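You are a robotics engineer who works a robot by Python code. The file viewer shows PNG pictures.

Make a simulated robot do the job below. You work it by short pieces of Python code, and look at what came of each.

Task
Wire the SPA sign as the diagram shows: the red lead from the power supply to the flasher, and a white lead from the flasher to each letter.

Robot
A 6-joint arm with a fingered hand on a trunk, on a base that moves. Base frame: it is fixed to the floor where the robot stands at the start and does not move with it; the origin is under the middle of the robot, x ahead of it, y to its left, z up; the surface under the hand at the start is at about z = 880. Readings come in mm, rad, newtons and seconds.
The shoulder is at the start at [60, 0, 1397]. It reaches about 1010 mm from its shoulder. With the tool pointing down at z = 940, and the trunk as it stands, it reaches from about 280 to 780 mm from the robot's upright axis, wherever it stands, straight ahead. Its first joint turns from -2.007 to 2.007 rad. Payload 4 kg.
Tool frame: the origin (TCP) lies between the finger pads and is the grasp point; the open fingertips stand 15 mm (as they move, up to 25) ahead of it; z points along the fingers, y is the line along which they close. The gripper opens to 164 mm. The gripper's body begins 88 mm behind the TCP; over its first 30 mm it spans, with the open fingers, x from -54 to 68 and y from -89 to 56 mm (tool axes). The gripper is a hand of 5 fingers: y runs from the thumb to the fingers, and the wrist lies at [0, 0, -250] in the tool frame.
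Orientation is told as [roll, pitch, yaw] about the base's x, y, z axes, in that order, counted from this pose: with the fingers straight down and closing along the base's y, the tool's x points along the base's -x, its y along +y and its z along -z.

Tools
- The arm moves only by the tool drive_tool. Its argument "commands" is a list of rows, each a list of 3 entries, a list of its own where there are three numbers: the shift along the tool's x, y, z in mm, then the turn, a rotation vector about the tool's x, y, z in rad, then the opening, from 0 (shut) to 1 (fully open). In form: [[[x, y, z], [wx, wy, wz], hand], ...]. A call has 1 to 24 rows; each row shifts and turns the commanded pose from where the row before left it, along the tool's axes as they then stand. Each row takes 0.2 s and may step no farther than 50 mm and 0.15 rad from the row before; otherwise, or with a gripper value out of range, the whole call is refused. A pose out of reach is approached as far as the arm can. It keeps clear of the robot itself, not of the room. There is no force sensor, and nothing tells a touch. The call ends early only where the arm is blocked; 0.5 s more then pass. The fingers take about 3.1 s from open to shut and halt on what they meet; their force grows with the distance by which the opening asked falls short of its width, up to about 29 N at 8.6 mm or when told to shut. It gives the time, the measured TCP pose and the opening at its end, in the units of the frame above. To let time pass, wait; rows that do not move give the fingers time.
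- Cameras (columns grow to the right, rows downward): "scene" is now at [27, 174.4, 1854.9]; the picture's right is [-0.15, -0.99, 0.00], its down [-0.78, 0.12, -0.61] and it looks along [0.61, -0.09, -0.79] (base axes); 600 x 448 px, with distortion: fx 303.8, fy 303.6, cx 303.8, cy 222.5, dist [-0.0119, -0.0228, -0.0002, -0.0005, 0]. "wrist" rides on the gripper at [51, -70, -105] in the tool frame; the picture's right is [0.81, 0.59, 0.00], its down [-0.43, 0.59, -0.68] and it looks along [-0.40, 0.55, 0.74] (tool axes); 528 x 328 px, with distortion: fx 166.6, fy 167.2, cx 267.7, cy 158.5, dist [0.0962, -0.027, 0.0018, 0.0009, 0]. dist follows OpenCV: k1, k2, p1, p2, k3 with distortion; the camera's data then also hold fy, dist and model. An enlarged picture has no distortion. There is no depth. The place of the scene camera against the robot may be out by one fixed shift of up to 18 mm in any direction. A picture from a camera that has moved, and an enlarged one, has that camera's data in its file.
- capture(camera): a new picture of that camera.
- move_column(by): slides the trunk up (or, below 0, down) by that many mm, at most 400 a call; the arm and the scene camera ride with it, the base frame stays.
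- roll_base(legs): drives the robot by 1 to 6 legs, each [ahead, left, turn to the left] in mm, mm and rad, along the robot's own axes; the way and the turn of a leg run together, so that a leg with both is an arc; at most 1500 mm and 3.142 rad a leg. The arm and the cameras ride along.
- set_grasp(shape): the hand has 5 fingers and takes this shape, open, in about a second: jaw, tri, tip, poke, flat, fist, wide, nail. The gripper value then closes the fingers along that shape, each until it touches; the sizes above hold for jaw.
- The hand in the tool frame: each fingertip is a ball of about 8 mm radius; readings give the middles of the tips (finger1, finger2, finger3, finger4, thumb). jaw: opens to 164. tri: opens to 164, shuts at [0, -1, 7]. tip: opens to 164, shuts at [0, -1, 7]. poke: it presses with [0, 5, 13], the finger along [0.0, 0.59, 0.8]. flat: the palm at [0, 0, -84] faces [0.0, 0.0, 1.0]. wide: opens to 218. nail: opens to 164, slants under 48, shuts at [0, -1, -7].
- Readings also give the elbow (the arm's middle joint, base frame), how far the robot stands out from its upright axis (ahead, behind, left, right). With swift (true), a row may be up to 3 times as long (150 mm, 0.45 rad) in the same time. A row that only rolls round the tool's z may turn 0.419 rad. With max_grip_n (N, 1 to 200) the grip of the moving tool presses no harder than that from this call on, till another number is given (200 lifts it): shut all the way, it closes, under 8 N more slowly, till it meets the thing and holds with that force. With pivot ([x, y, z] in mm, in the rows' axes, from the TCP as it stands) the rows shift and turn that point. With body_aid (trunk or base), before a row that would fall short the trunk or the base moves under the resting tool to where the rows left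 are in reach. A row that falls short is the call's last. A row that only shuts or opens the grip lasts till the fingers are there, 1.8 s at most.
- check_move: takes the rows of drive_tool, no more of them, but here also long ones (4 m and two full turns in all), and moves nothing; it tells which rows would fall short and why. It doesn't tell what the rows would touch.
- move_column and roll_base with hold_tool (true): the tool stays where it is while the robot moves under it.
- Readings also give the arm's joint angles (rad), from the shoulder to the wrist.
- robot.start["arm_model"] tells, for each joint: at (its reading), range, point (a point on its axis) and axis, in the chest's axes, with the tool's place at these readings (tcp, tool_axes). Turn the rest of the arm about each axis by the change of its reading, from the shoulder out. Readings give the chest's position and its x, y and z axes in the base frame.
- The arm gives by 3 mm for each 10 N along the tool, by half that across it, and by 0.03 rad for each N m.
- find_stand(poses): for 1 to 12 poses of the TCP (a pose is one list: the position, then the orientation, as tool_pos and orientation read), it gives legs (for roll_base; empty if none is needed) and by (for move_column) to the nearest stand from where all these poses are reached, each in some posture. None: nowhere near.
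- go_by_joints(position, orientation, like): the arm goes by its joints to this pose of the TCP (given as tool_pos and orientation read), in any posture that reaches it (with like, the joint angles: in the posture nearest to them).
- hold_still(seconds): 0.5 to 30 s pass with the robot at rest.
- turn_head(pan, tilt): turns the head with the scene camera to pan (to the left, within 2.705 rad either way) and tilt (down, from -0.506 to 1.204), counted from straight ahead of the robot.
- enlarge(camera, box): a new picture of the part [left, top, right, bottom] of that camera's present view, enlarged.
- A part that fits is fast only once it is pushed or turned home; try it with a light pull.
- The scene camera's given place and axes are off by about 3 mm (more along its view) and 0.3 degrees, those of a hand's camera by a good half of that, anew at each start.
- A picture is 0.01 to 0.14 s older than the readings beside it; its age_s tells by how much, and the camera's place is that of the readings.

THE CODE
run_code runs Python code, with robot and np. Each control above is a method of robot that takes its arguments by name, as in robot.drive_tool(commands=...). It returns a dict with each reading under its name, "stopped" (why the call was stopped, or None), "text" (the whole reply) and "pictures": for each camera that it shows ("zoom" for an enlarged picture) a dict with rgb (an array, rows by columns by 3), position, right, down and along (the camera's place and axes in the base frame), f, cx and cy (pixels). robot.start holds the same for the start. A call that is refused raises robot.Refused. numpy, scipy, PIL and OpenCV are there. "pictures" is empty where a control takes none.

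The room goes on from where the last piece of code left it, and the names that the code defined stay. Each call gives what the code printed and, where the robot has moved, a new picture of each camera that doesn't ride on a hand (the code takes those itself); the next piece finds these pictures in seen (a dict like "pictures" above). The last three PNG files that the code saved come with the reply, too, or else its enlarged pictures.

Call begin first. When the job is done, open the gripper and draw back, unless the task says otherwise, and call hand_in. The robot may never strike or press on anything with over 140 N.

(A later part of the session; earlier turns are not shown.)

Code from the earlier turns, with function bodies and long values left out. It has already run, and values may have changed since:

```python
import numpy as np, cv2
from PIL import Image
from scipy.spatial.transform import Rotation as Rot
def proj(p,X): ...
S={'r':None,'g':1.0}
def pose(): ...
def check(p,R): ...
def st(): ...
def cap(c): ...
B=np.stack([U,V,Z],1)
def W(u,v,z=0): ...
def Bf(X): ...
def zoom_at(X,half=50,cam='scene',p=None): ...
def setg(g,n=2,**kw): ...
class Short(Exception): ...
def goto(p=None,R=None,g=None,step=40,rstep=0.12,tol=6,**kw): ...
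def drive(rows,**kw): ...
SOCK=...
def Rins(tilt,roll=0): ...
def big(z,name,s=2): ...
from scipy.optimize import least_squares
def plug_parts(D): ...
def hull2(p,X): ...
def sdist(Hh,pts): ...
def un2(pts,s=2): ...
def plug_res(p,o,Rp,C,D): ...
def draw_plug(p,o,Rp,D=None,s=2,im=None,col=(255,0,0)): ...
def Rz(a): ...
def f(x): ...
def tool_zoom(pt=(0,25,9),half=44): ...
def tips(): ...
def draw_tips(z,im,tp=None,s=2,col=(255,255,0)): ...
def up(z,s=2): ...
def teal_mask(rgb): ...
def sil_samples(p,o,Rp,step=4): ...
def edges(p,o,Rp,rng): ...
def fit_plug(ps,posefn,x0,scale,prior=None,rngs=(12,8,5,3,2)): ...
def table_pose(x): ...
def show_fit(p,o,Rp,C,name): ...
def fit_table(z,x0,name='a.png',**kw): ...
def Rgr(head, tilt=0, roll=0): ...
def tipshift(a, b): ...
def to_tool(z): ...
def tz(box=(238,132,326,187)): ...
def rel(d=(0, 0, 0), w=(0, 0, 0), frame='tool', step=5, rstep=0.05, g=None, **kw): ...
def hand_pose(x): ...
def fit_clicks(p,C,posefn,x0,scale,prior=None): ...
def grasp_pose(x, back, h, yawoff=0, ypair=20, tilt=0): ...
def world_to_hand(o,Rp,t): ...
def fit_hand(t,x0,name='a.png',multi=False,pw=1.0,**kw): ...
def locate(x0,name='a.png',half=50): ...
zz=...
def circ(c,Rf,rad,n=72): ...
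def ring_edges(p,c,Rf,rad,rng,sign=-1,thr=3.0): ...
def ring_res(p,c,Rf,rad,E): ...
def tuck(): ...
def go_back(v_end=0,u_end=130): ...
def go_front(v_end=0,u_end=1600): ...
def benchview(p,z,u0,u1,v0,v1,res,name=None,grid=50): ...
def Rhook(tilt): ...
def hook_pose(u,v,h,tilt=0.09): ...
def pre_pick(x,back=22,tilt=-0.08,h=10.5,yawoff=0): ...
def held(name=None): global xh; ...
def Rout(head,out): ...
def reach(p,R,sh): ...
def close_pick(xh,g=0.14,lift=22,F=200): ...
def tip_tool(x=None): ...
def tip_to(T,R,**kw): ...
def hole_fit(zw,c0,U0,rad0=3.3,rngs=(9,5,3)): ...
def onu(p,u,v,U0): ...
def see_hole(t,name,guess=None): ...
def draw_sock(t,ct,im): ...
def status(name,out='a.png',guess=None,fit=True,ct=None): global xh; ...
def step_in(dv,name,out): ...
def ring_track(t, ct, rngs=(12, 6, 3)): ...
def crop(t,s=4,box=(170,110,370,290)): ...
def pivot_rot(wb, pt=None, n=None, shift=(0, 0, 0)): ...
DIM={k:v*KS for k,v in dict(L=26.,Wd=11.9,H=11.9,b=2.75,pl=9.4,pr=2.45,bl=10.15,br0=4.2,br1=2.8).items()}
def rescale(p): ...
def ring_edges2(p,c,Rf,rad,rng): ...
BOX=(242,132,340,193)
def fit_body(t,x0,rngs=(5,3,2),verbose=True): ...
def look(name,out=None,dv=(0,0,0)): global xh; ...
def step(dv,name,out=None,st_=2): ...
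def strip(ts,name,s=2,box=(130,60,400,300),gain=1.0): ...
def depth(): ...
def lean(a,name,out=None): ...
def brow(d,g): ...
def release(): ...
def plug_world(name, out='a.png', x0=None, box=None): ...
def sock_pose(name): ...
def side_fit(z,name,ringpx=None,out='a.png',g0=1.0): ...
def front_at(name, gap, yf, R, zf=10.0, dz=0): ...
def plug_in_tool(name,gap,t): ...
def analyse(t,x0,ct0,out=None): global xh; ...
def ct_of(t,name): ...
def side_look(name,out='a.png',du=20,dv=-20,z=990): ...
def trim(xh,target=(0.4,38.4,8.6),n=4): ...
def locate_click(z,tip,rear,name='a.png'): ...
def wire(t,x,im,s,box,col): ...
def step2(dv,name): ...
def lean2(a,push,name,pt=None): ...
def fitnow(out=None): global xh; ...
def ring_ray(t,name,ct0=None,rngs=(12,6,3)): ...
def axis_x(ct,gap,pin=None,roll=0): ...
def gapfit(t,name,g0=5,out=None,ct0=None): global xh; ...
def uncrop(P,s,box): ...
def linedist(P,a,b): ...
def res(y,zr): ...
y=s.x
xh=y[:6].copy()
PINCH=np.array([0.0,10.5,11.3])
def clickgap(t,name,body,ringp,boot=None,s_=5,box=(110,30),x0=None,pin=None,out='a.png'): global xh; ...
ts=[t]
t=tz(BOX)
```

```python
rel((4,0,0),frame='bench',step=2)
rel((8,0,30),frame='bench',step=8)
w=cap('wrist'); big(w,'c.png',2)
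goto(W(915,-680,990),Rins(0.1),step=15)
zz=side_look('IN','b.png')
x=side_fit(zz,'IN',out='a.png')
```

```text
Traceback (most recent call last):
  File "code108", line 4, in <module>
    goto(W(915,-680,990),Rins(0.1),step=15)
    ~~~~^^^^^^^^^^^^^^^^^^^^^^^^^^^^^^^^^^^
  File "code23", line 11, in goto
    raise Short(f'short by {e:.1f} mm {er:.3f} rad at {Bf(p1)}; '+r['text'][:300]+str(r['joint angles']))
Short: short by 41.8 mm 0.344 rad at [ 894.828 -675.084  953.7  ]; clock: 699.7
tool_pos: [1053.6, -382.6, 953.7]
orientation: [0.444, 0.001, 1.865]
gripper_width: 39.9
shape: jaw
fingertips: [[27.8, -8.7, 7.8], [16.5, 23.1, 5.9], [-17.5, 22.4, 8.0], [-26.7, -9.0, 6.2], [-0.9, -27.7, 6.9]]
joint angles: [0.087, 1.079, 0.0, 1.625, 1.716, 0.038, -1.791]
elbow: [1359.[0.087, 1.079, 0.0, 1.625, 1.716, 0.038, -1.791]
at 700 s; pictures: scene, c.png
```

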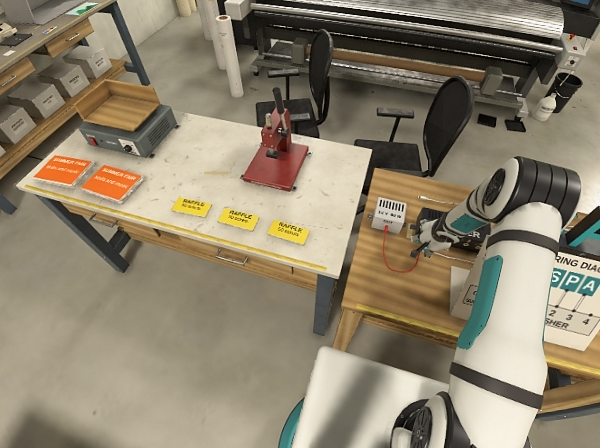

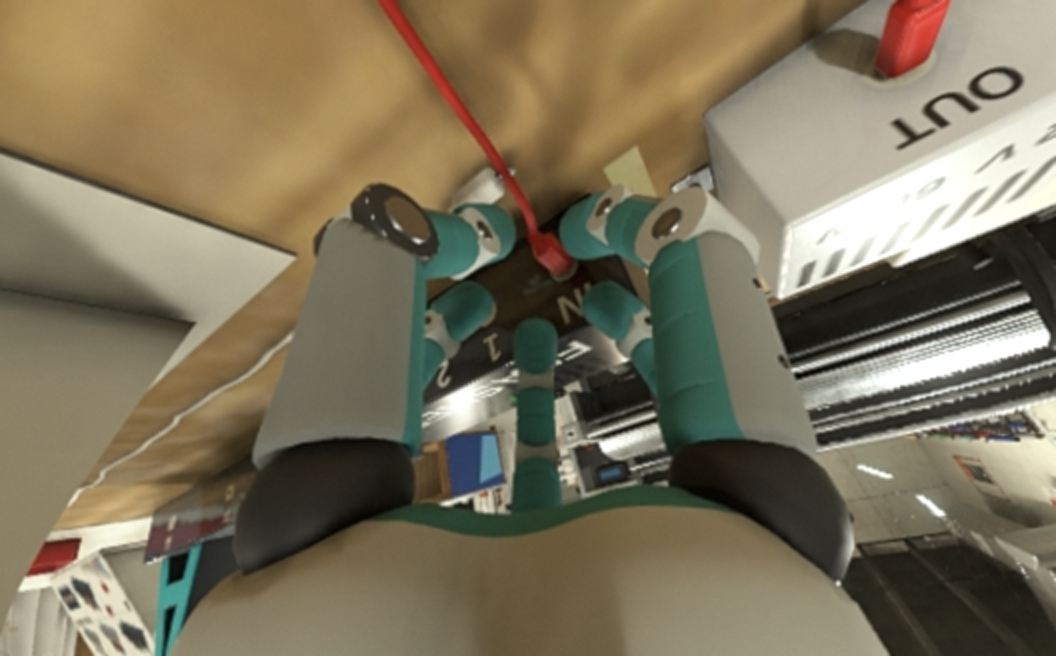

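```python
print(S['r']['text'][-900:])
p,Rr=pose()
print(check(p+[0,0,3],Rins(0.3)))
try:
    goto(p+[0,0,3],Rins(0.38),rstep=0.015)
    st()
    goto(W(905,-676,965),Rins(0.2),rstep=0.04); st()
except Short as e: print(e)
```

```text
clock: 699.7
tool_pos: [1053.6, -382.6, 953.7]
orientation: [0.444, 0.001, 1.865]
gripper_width: 39.9
shape: jaw
fingertips: [[27.8, -8.7, 7.8], [16.5, 23.1, 5.9], [-17.5, 22.4, 8.0], [-26.7, -9.0, 6.2], [-0.9, -27.7, 6.9]]
joint angles: [0.087, 1.079, 0.0, 1.625, 1.716, 0.038, -1.791]
elbow: [1359.8, -307.6, 1530.5]
out of reach, approached as far as the arm can: row 1 (row 1: the arm can't take that pose from this posture; short by 13.0 mm and 0.105 rad)
joints allow a turn about the tool's z of: [5.236, -1.745]
trunk travel left (down, up): [-926.0, 64.0]
robot x, y, heading: [1741.5, -220.2, -2.846]
stands out: [747.0, 336.0, 308.0, 321.0]
chest position: [1737.7, -222.1, 1397.9]
chest axes: [[-0.9562, -0.2929, -0.0021], [0.2929, -0.9562, -0.0006], [-0.0018, -0.0012, 1.0]]
head pan, tilt: [0.298, 0.948]
would fall short: row 1 (row 1: the arm can't take that pose from this posture; short by 3.0 mm and 0.14 rad; another posture of the arm reaches the last pose; with body_aid the robot looks for a place from which the rows are in reach)
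fingertips at the last pose, as now bent (base frame): [[1069.0, -406.0, 948.0], [1036.0, -405.0, 958.0], [1026.0, -372.0, 957.0], [1053.0, -354.0, 949.0], [1078.0, -374.0, 942.0]]
{'clock': 701.4, 'tool_pos': [1055.7, -381.2, 957.3], 'orientation': [0.379, 0.003, 1.869], 'gripper_width': 39.9, 'joint angles': [0.087, 1.1, 0.0, 1.574, 0.377, 0.098, -0.457], 'robot x, y, heading': [1741.5, -220.2, -2.846], 'trunk travel left (down, up)': [-926.0, 64.0], 'stands out': [748.0, 336.0, 308.0, 321.0]}
{'clock': 703.5, 'tool_pos': [1061.6, -382.6, 964.6], 'orientation': [0.204, -0.005, 1.865], 'gripper_width': 39.9, 'joint angles': [0.077, 1.11, 0.0, 1.461, 0.037, 0.365, -0.11], 'robot x, y, heading': [1741.5, -220.2, -2.846], 'trunk travel left (down, up)': [-936.0, 54.0], 'stands out': [751.0, 336.0, 308.0, 321.0]}
at 704 s; pictures: scene
```

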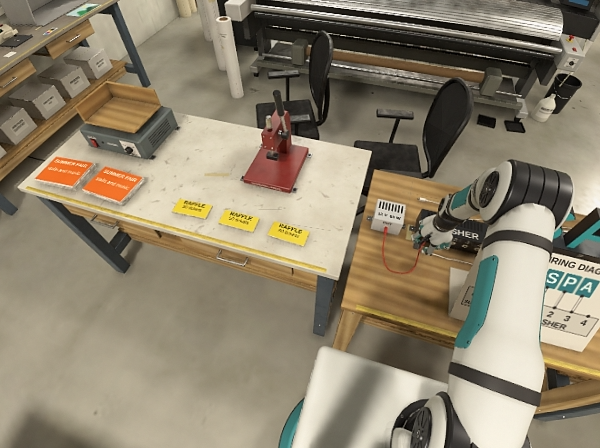

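```python
goto(W(915,-680,990),Rins(0.05),step=15)
zz=side_look('IN','b.png')
x=side_fit(zz,'IN',out='a.png')
```

```text
side fit [ 1.135  0.036 -0.037  0.114 -0.89   1.385] (108, 0.05000200650695734) front face [ 848.734 -675.332  915.545]
at 709 s; pictures: scene, b.png, a.png
```

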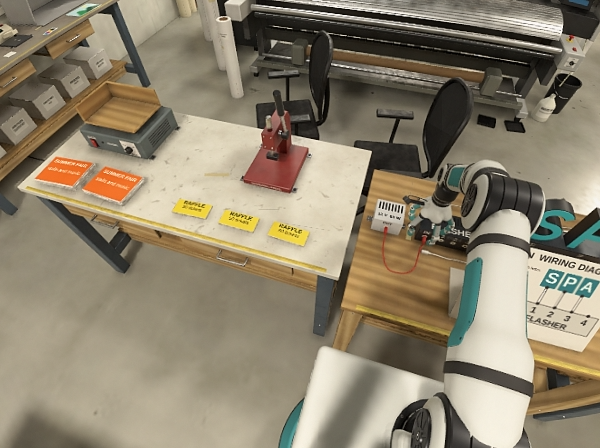

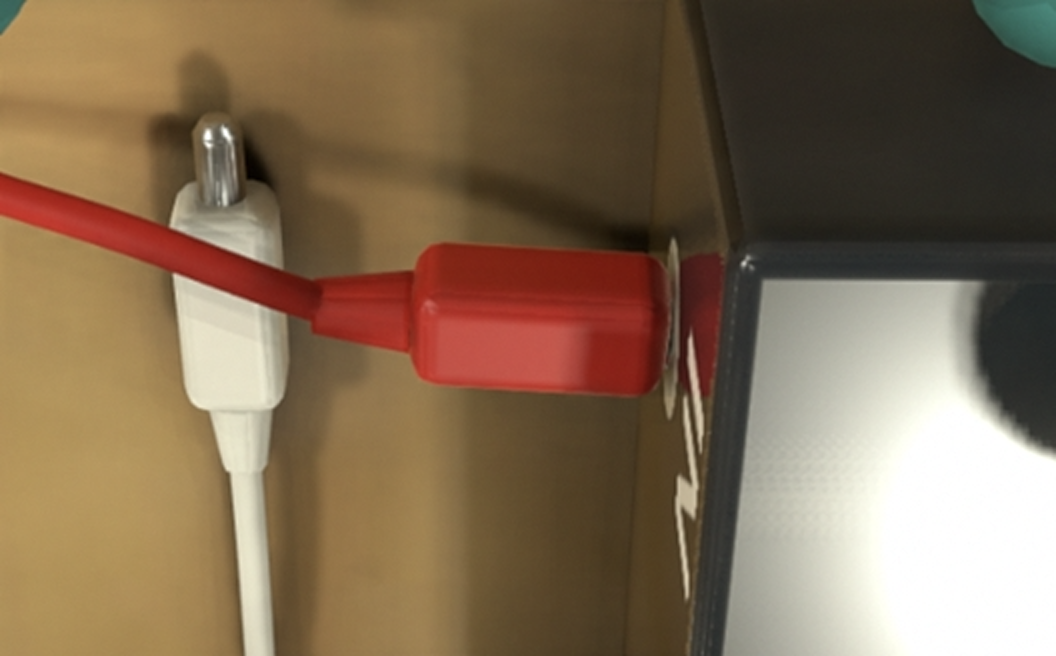

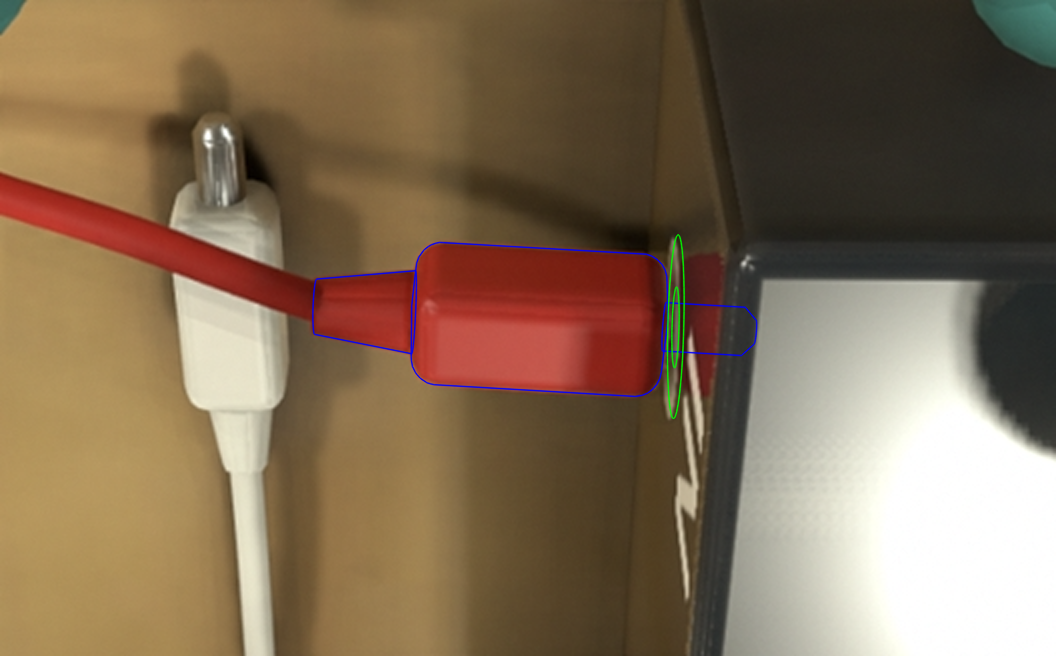

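```python
SOCK['IN']=(847.8,-674.8,914.7)
def fork_ready(name,R,gap=0.8):
    c=np.array(SOCK[name],float)
    setg(0.22,max_grip_n=8)
    goto(front_at(name,gap,50,R,dz=60),R,step=15,rstep=0.1)
    goto(front_at(name,gap,50,R,dz=22),R,step=10)
    t=tz(BOX); x=plug_in_tool(name,gap,t); x=fit_hand(t,x,'b.png',pw=0.0); return t,x
R=Rins(0.1)
goto(W(890,-690,1000),R,step=15,rstep=0.1)
t,x=fork_ready('IN',R); print('pred',plug_in_tool('IN',0.8,t)); tips()
```

```text
in hand [ 1.571 45.821 32.681  0.059  0.086  0.127] tip [ 1.029 54.993 33.47 ] 61 (61, 0.022189983855088427)
pred [ 0.738 47.186 34.388  0.004  0.099  0.   ]
w 34.0 tips [[24.6, -8.1, 7.3], [15.4, 21.1, 7.5], [-14.9, 21.0, 6.7], [-25.1, -7.0, 7.4], [-0.8, -26.1, 6.7]] tcp [ 899.5 -673.7  944.8]
at 715 s; pictures: scene, b.png
```

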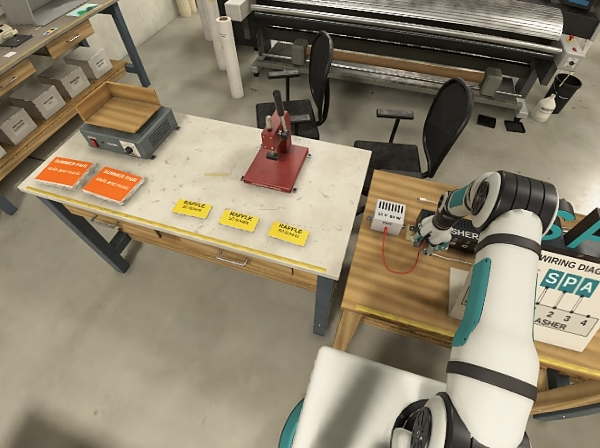

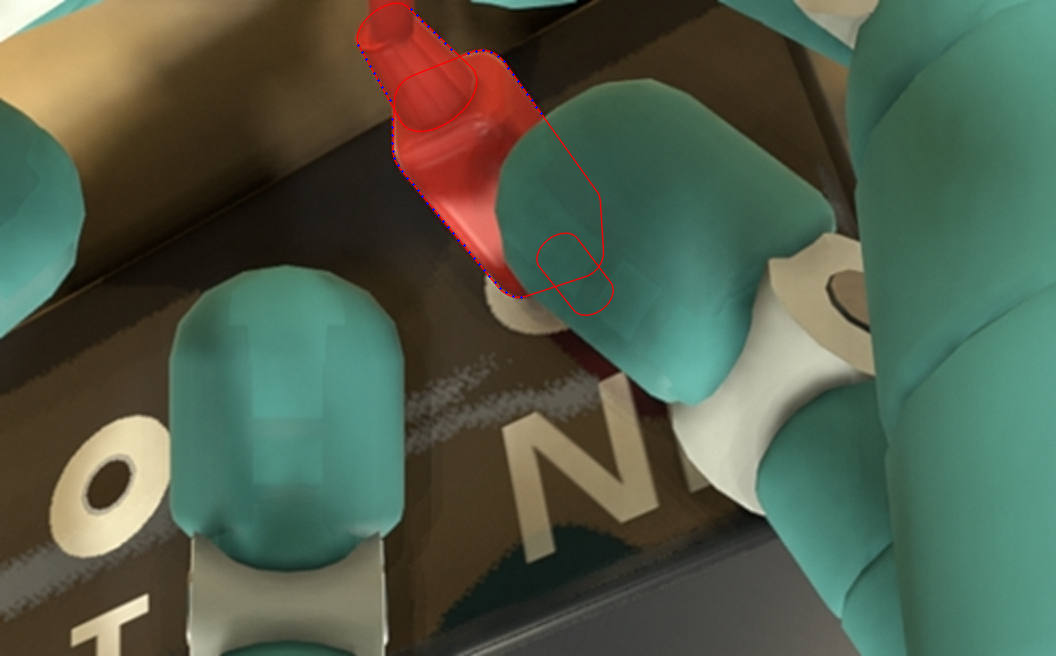

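```python
rel((0,-0.6,-22),frame='bench',step=6)
t=tz(BOX); ts=[t]; x=fit_hand(t,plug_in_tool('IN',0.8,t),None,pw=0.0); print('pred',plug_in_tool('IN',0.8,t))
setg(0.11,1,max_grip_n=8); tips()
t=tz(BOX); ts.append(t); x=fit_hand(t,plug_in_tool('IN',0.8,t),'b.png',pw=0.0); print('pred',plug_in_tool('IN',0.8,t))
strip(ts,'a.png',s=2,box=(130,20,430,300),gain=1.3)
```

```text
in hand [ 0.876 48.473 10.704  0.039  0.043  0.163] tip [ 0.512 57.679 11.1  ] 66 (71, 0.14991729663373818)
pred [-0.278 49.485 12.493  0.004  0.097  0.   ]
w 17.8 tips [[13.7, -5.0, 6.0], [8.8, 11.7, 5.3], [-9.3, 12.5, 4.8], [-13.0, -4.5, 5.3], [-0.1, -15.3, 6.5]] tcp [ 899.5 -674.2  923.3]
in hand [-0.49  50.707 13.413 -0.007  0.035  0.282] tip [-0.424 59.922 13.737] 34 (35, 0.038122402889332246)
pred [-0.417 49.39  12.926  0.004  0.098  0.   ]
at 718 s; pictures: scene, b.png, a.png
```

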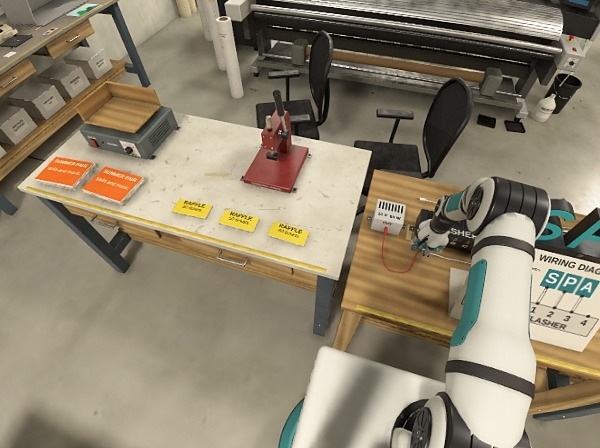

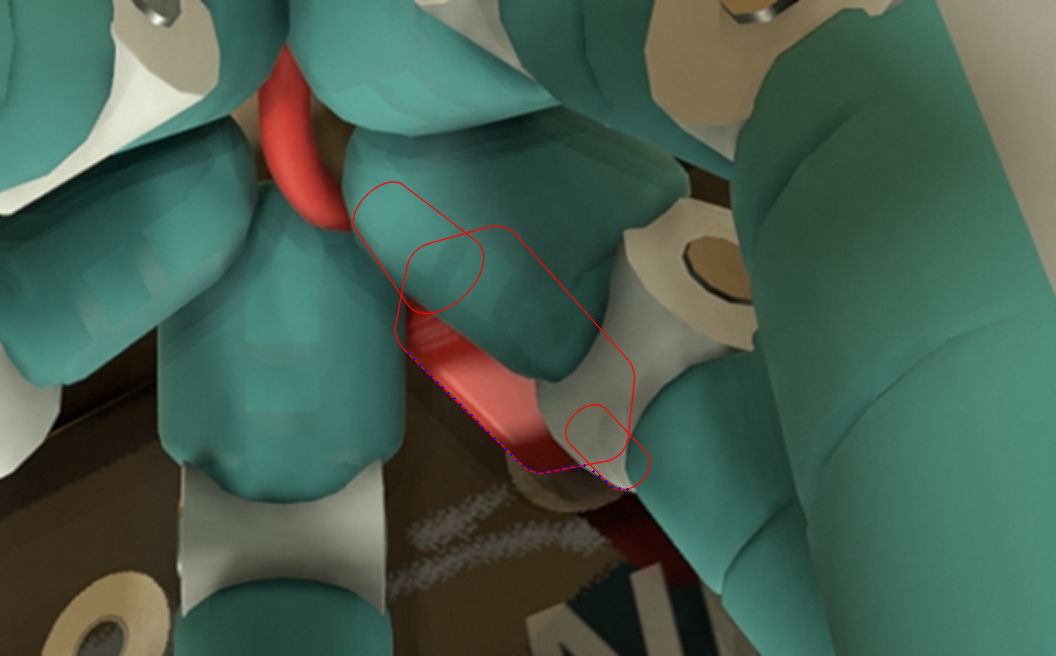

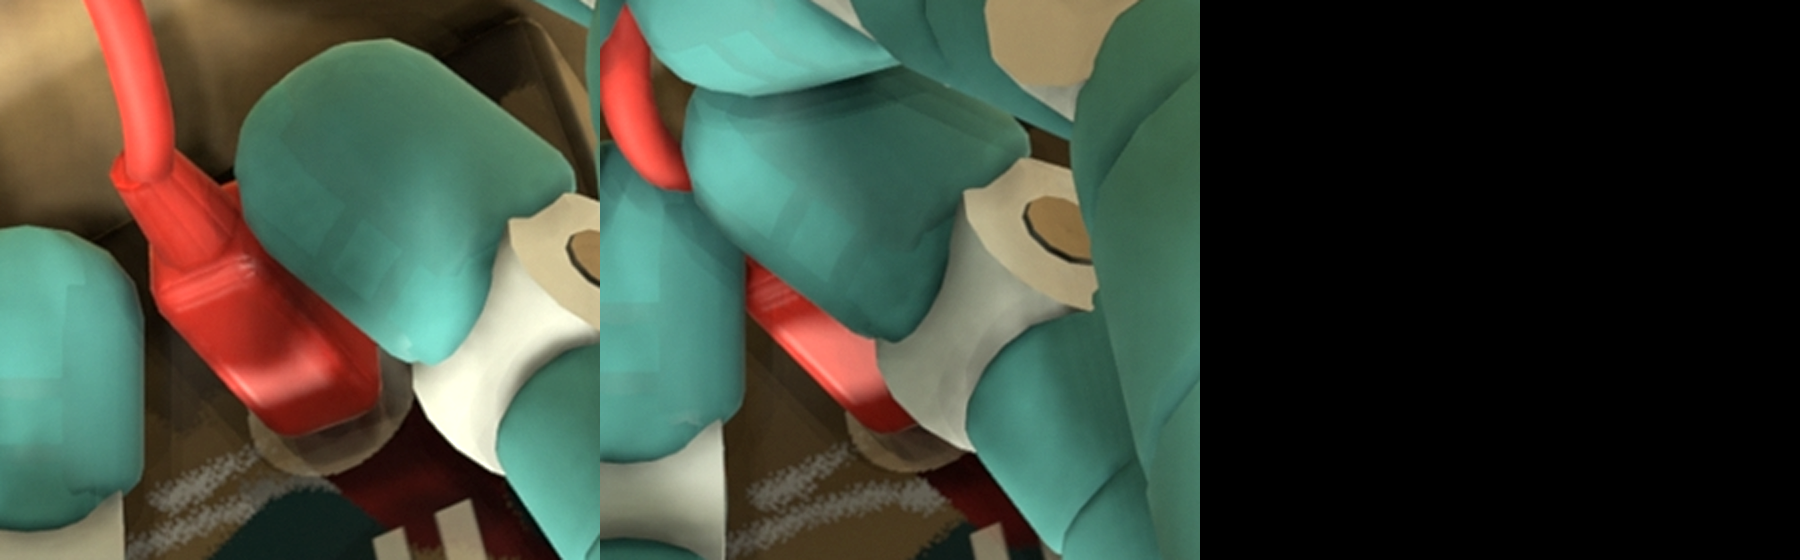

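```python
ts=[t]
for i in range(7):
    rel((-2,0,0),frame='bench',step=2); t=tz(BOX); ts.append(t); tips()
strip(ts,'a.png',s=3,box=(170,110,340,280),gain=1.6)
```

```text
w 15.9 tips [[15.0, -4.1, 5.7], [9.1, 10.9, 4.9], [-9.5, 10.9, 6.0], [-14.1, -4.1, 4.4], [-0.1, -15.3, 6.5]] tcp [ 899.1 -674.8  923.4]
w 15.1 tips [[14.8, -5.0, 5.8], [8.3, 11.1, 6.2], [-8.2, 11.8, 6.0], [-15.6, -4.6, 5.4], [-0.3, -16.0, 6.4]] tcp [ 896.4 -675.2  923.8]
w 14.7 tips [[14.8, -5.0, 5.8], [8.3, 11.1, 6.2], [-10.1, 10.8, 4.6], [-15.6, -4.6, 5.4], [-0.3, -16.0, 6.4]] tcp [ 894.9 -675.1  922.4]
w 14.6 tips [[14.9, -4.5, 6.8], [9.3, 10.1, 5.9], [-8.8, 9.3, 4.8], [-15.5, -5.3, 7.3], [-0.3, -16.0, 6.4]] tcp [ 893.3 -674.6  923.1]
w 14.0 tips [[15.5, -5.0, 6.1], [9.3, 10.1, 5.9], [-8.7, 9.3, 5.0], [-15.5, -5.3, 7.3], [0.0, -14.2, 6.6]] tcp [ 891.2 -674.8  922.6]
w 13.9 tips [[13.8, -5.2, 6.0], [10.3, 8.6, 5.0], [-9.3, 7.6, 3.6], [-15.1, -6.1, 6.7], [-0.4, -14.4, 5.5]] tcp [ 889.9 -674.8  922.4]
w 13.7 tips [[13.2, -5.0, 6.9], [9.9, 7.9, 4.6], [-8.4, 6.0, 4.8], [-15.1, -6.1, 6.7], [-0.4, -14.4, 5.5]] tcp [ 889.9 -674.7  923.3]
at 722 s; pictures: scene, a.png
```

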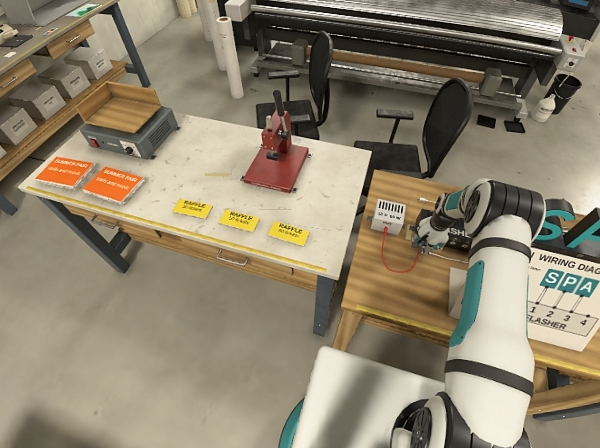

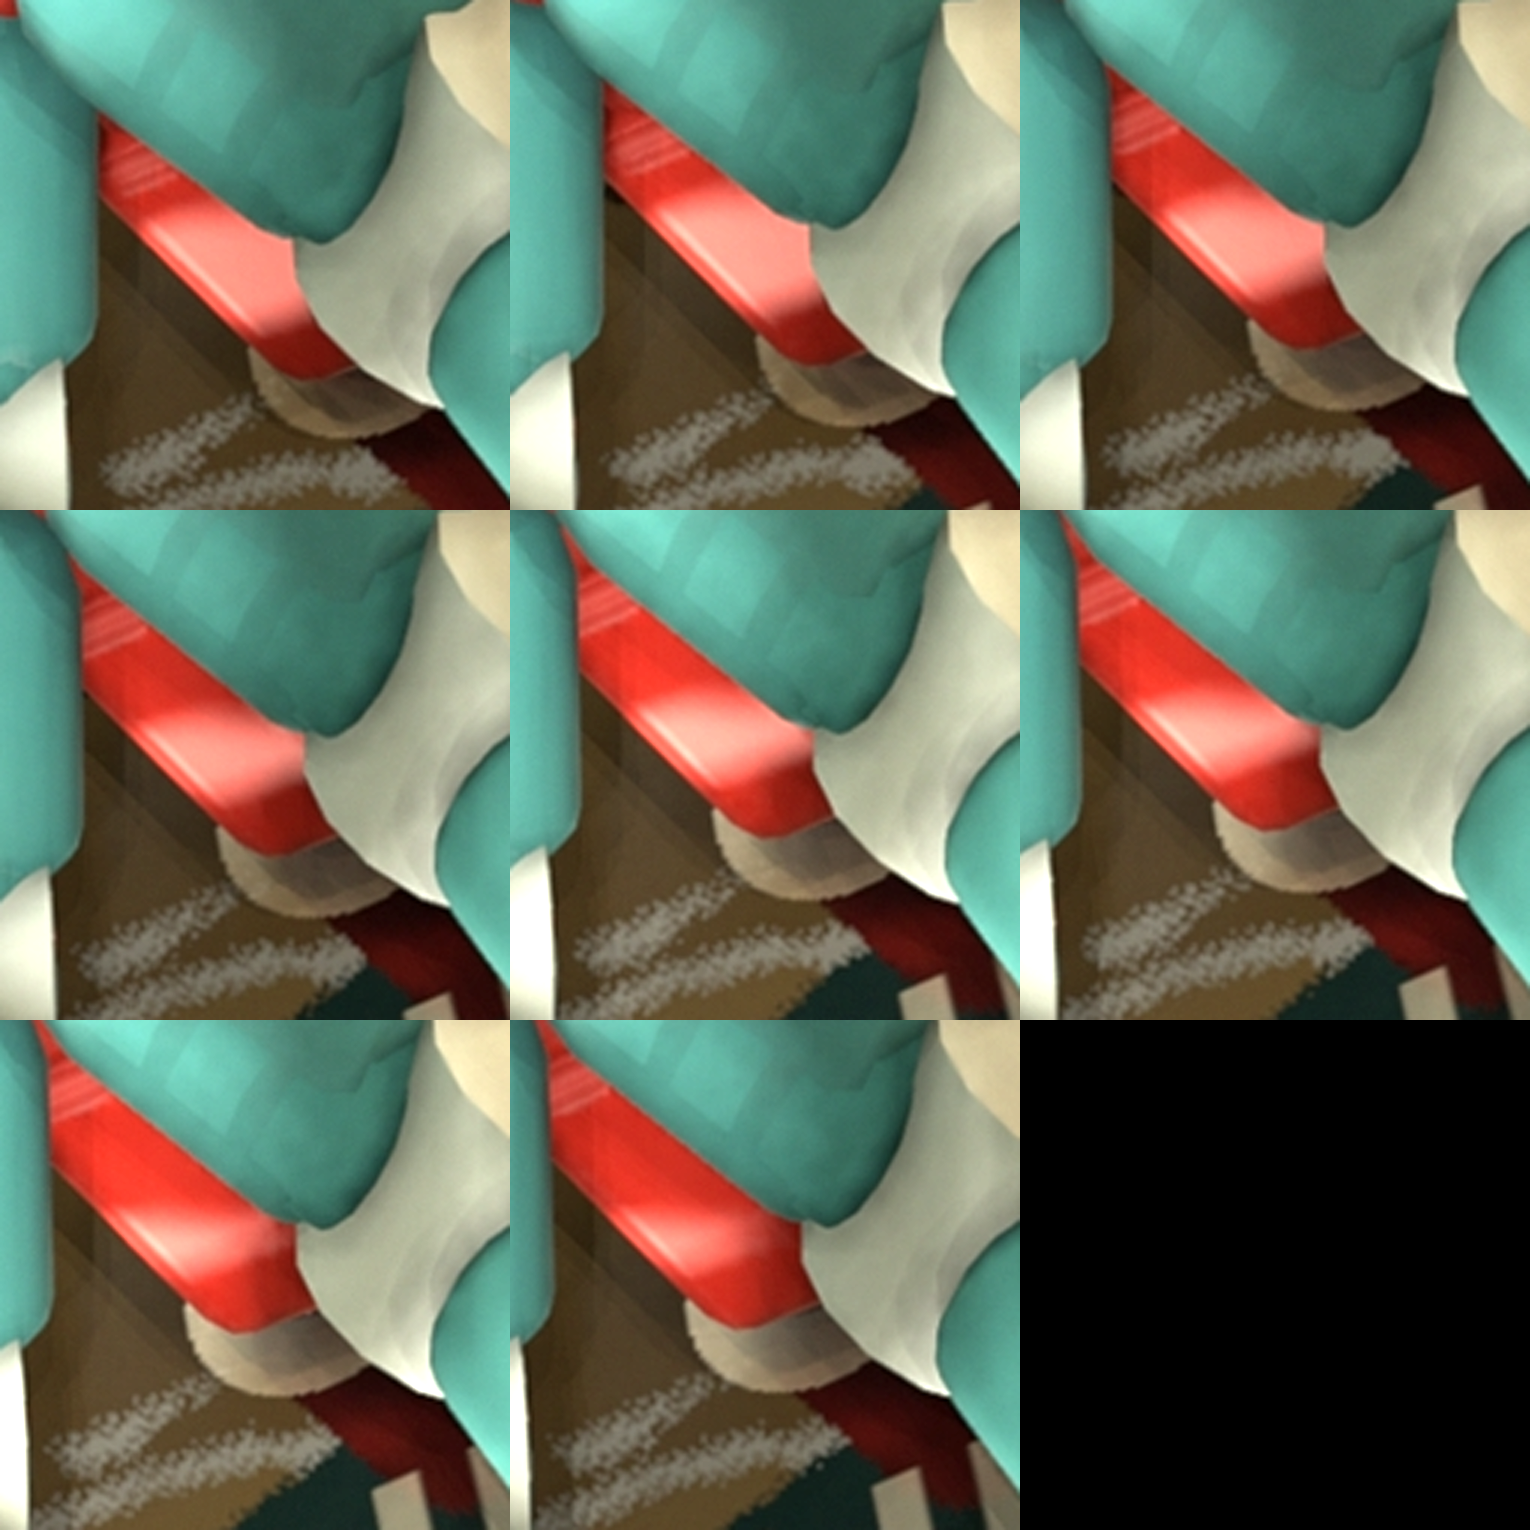

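```python
def ringgap(t,name,g0=0.6,out=None,ct0=None,v=True):
    # plug square in its socket; socket centre from the ring, depth from the robot pose
    global xh
    cw=ct_of(t,name); Rf=t['tool'][1].T@B
    def ps(y):
        Rp=Rf@Rz(np.pi+y[5])@Rot.from_euler('y',-y[4]).as_matrix()@Rot.from_euler('x',y[6]).as_matrix(); return y[:3]-y[3]*Rp[:,0],Rp
    y=np.r_[cw if ct0 is None else ct0,g0,0,0,0]
    for rng in (10,6,4,3,2):
        o,Rp=ps(y); a=Rp[:,0]; xh=np.r_[o,np.arctan2(-a[0],a[1]),np.arcsin(a[2]),0]
        C=edges(t,o,Rp,rng); C={'body':C['body']}; E=ring_edges2(t,y[:3],Rf,9.1,min(rng,6))
        f=lambda y:np.r_[plug_res(t,*ps(y),C,DIM),ring_res(t,y[:3],Rf,9.1,E) if len(E) else [],(y[:3]-cw)/3,y[4]/0.03,y[5]/0.05,y[6]/0.2,(y[3]-g0)/8]
        s=least_squares(f,y,loss='cauchy',f_scale=0.7,x_scale=[1,1,1,1,.04,.04,.04]); y=s.x
    if v: print('gap',round(y[3],2),'ct',y[:3].round(1),'ang',y[4:].round(3),len(C['body']),len(E),round(float(np.median(np.abs(s.fun))),2))
    if out: Image.fromarray(draw_sock(t,y[:3],draw_plug(t,*ps(y),col=(0,0,255)))).save(out)
    return y
for tt in ts: y=ringgap(tt,'IN',out='a.png')
```

```text
gap 0.54 ct [-0.1 50.2 12.8] ang [ 0.002 -0.015  0.244] 28 23 0.12
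gap 1.04 ct [ 0.4 49.2 12.8] ang [ 0.005 -0.017  0.195] 29 23 0.11
gap 1.12 ct [ 0.4 46.8 12.5] ang [ 0.002 -0.015  0.167] 26 22 0.16
gap 1.24 ct [ 0.5 45.1 11.4] ang [ 0.002 -0.016  0.152] 26 24 0.13
gap 1.47 ct [ 0.3 43.8 11.9] ang [-0.    -0.016  0.102] 27 22 0.21
gap 1.3 ct [ 0.7 41.9 11. ] ang [ 0.002 -0.012  0.097] 26 23 0.17
gap 1.31 ct [ 1.2 40.  10. ] ang [ 0.004 -0.017  0.114] 27 23 0.21
gap 1.39 ct [ 0.4 40.2 10.8] ang [ 0.003 -0.02   0.096] 26 23 0.2
at 722 s; pictures: a.png
```

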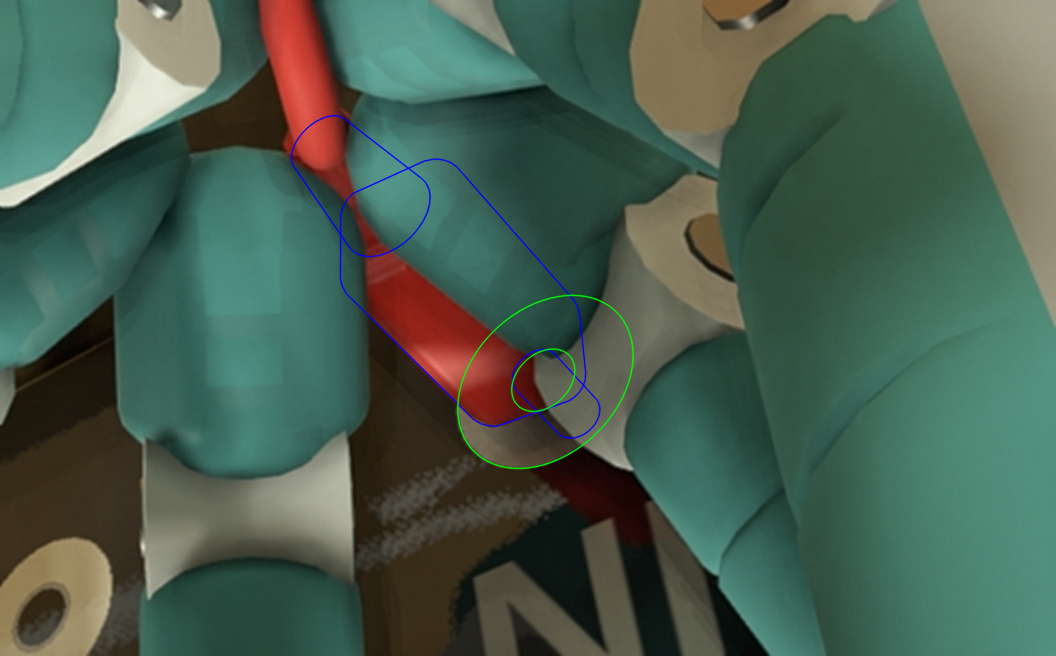

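```python
ts=[t]
pivot_rot([0,0.08,0],pt=(0,14,8)); t=tz(BOX); ts.append(t); tips(); y=ringgap(t,'IN')
for i in range(3):
    rel((-2,0,0),frame='bench',step=2); t=tz(BOX); ts.append(t); tips(); y=ringgap(t,'IN',out='b.png')
strip(ts,'a.png',s=3,box=(160,90,330,260),gain=1.6)
```

```text
w 13.7 tips [[13.2, -5.0, 6.9], [9.9, 7.9, 4.6], [-8.4, 6.0, 4.8], [-15.1, -6.1, 6.7], [-0.4, -14.4, 5.5]] tcp [ 890.4 -674.4  922.2]
gap 1.0 ct [ 0.8 38.5 11.8] ang [ 0.003 -0.03   0.191] 25 22 0.21
w 13.7 tips [[13.2, -5.0, 6.9], [9.8, 6.7, 5.2], [-9.0, 5.3, 3.5], [-15.1, -6.1, 6.7], [-0.4, -14.4, 5.5]] tcp [ 888.7 -674.   922. ]
gap 0.95 ct [ 1.3 37.  10.9] ang [ 0.001 -0.026  0.156] 26 22 0.11
w 13.8 tips [[14.0, -6.0, 6.9], [9.9, 6.6, 4.6], [-8.7, 3.8, 2.8], [-15.5, -6.5, 6.1], [-0.4, -14.4, 5.5]] tcp [ 887.  -673.9  922.1]
gap 0.92 ct [ 0.4 37.5 12.5] ang [ 0.006 -0.021  0.183] 26 21 0.06
w 15.5 tips [[14.8, -5.5, 6.3], [9.6, 6.0, 3.6], [-8.7, 3.8, 2.8], [-15.8, -7.1, 6.6], [-0.7, -16.0, 6.2]] tcp [ 885.1 -673.4  922.1]
gap 0.3 ct [ 0.5 34.3 12.4] ang [-0.003  0.016  0.105] 25 20 0.15
at 725 s; pictures: scene, b.png, a.png
```

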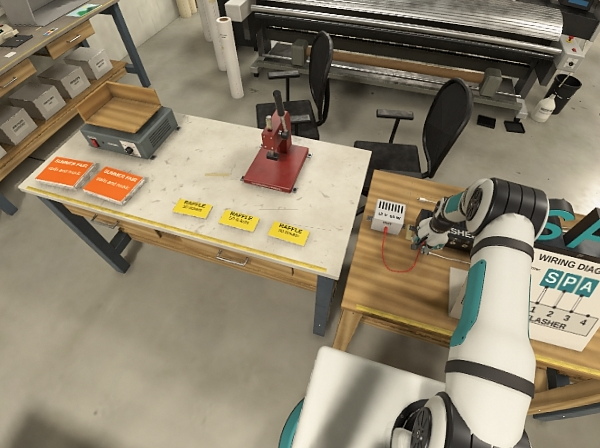

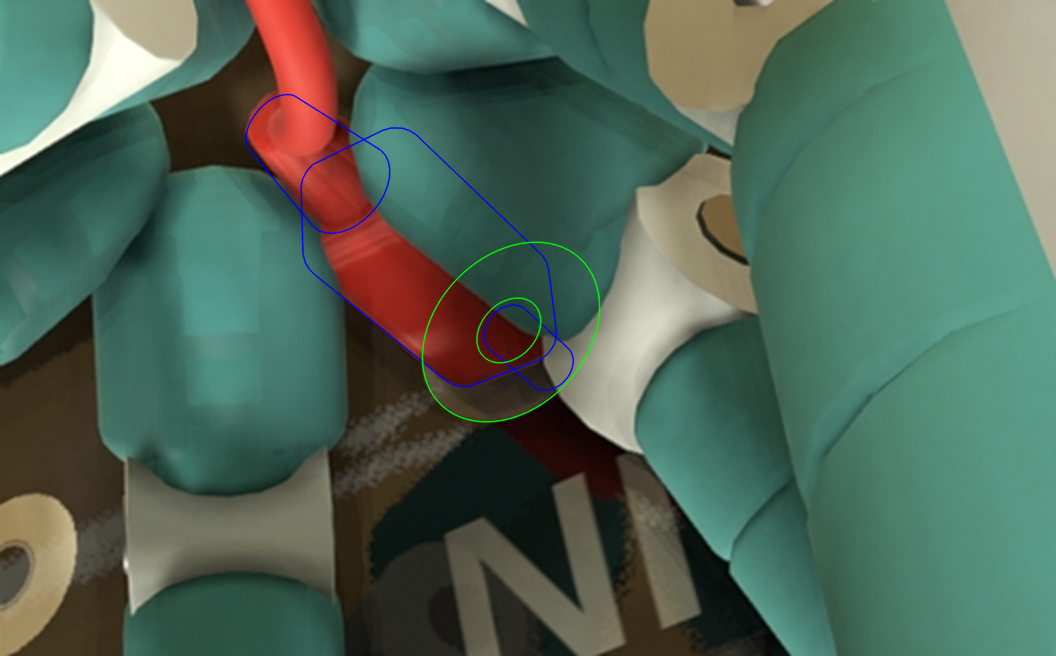

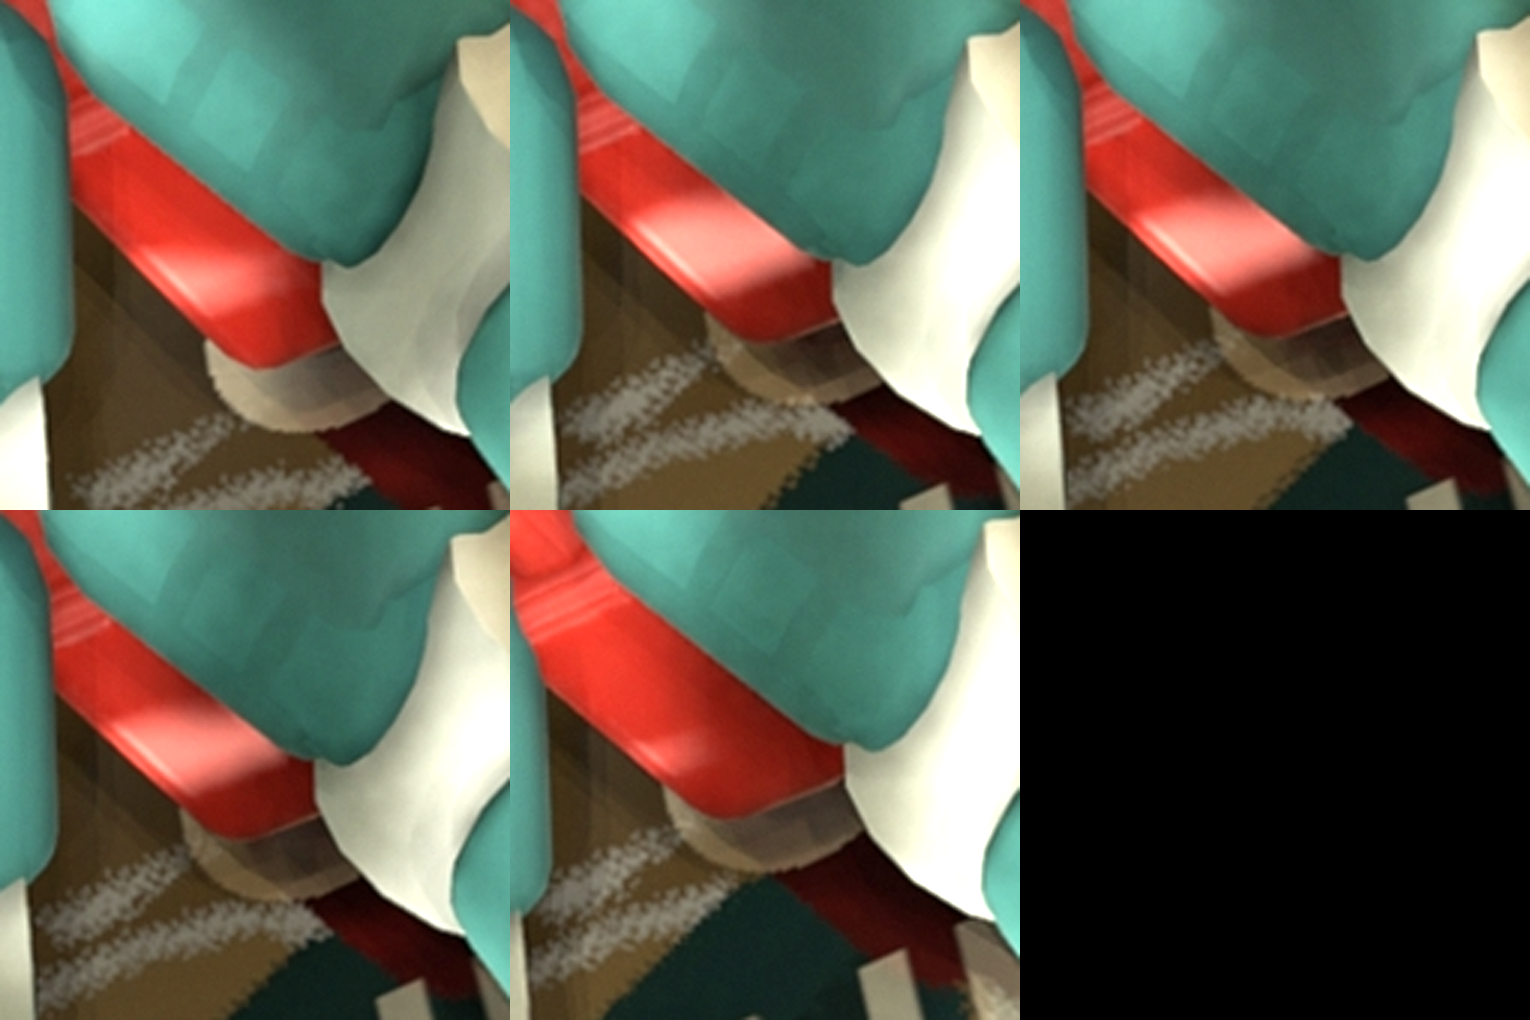

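```python
rel((-1,0,0),frame='bench',step=2); t=tz(BOX); y=ringgap(t,'IN',0.3); tips()
rel((20,0,0),frame='bench',step=3); t=tz(BOX); y=ringgap(t,'IN',0.3); tips()
setg(0.25); rel((3,0,30),frame='bench',step=8)
goto(W(905,-680,990),Rins(0.05),step=15,rstep=0.05)
zz=side_look('IN','b.png')
x=side_fit(zz,'IN',out='a.png')
```

```text
gap 0.04 ct [ 1.1 35.5  9.9] ang [0.011 0.018 0.161] 26 13 0.21
w 19.0 tips [[15.9, -4.5, 7.7], [12.5, 13.2, 6.5], [-12.8, 12.7, 7.1], [-15.5, -5.1, 5.9], [-0.5, -17.6, 6.1]] tcp [ 887.8 -674.8  920.5]
gap -0.33 ct [ 1.2 44.  13.5] ang [0.006 0.068 0.092] 23 13 0.23
w 19.0 tips [[15.9, -4.5, 7.7], [12.0, 21.1, 9.2], [-12.5, 21.2, 9.1], [-15.5, -5.1, 5.9], [-0.5, -17.6, 6.1]] tcp [ 895.6 -674.2  922. ]
side fit [ 1.249 -0.017  0.02   0.068 -0.421  1.919] (110, 0.028008750300061218) front face [ 849.049 -675.196  916.641]
at 735 s; pictures: scene, b.png, a.png
```

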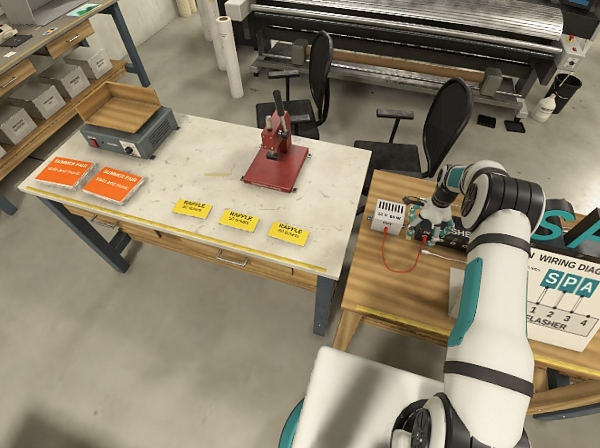

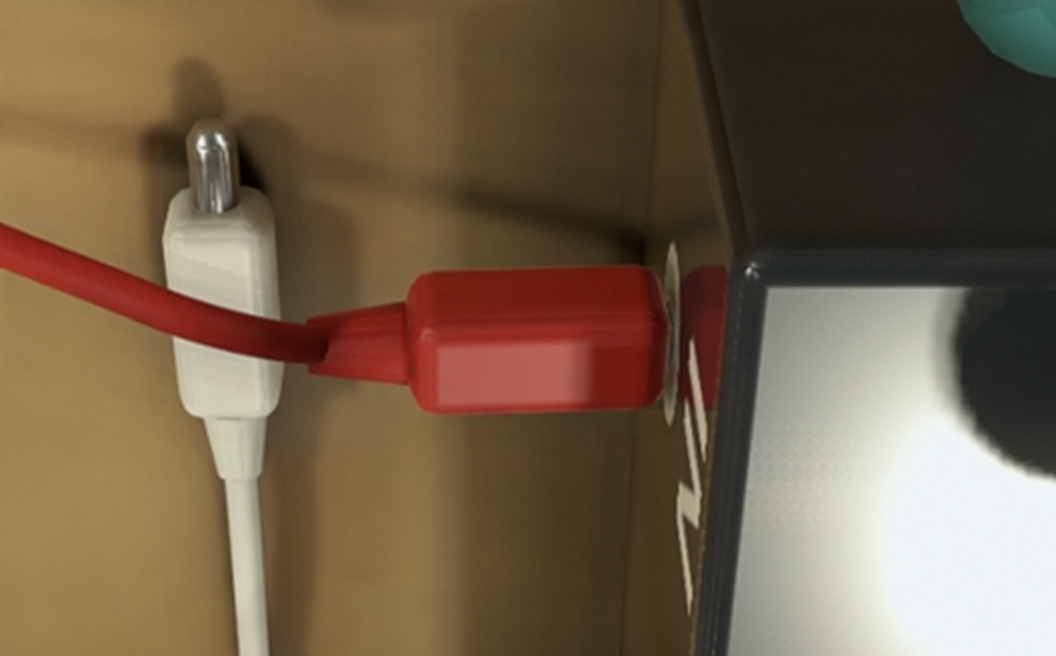

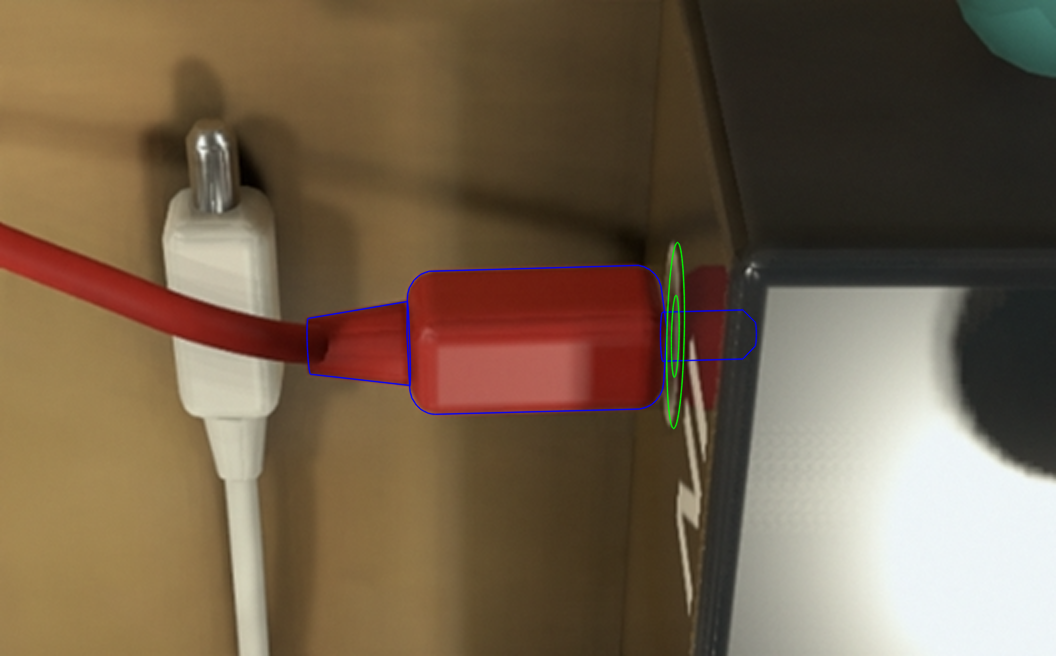

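```python
def close_side(name,du=17,dv=-20,z=985):
    c=np.array(SOCK[name],float); goto(W(c[0]+du,c[1]+dv,z),Rgr(np.radians(126)),step=20,rstep=0.1)
    w=cap('wrist'); print('cam',Bf(w['position'])); return zoom_at(W(c[0]+15,c[1],c[2]),40,'wrist',w)
zi=close_side('IN'); zo=close_side('OUT')
def cropat(z,X,h=60,s=5):
    u,v=np.round(proj(z,X)[0]).astype(int); return crop(z,s,(u-h,v-h,u+h,v+h))
Image.fromarray(np.hstack([cropat(zi,W(*SOCK['IN'])),cropat(zo,W(*SOCK['OUT']))])).save('a.png')
side_fit(zi,'IN',out='b.png'); side_fit(zo,'OUT',out='c.png')
```

```text
cam [ 865.884 -780.219 1090.7  ]
cam [ 863.692 -924.954 1092.3  ]
side fit [ 2.022 -0.026  0.018  0.061 -0.171  1.976] (123, 0.027915859499449608) front face [ 849.821 -674.934  916.729]
side fit [ 0.77  -0.058 -0.011  0.087  1.353 -0.014] (123, 0.01385500744690732) front face [ 848.369 -818.355  915.031]
at 738 s; pictures: scene, a.png, b.png, c.png
```

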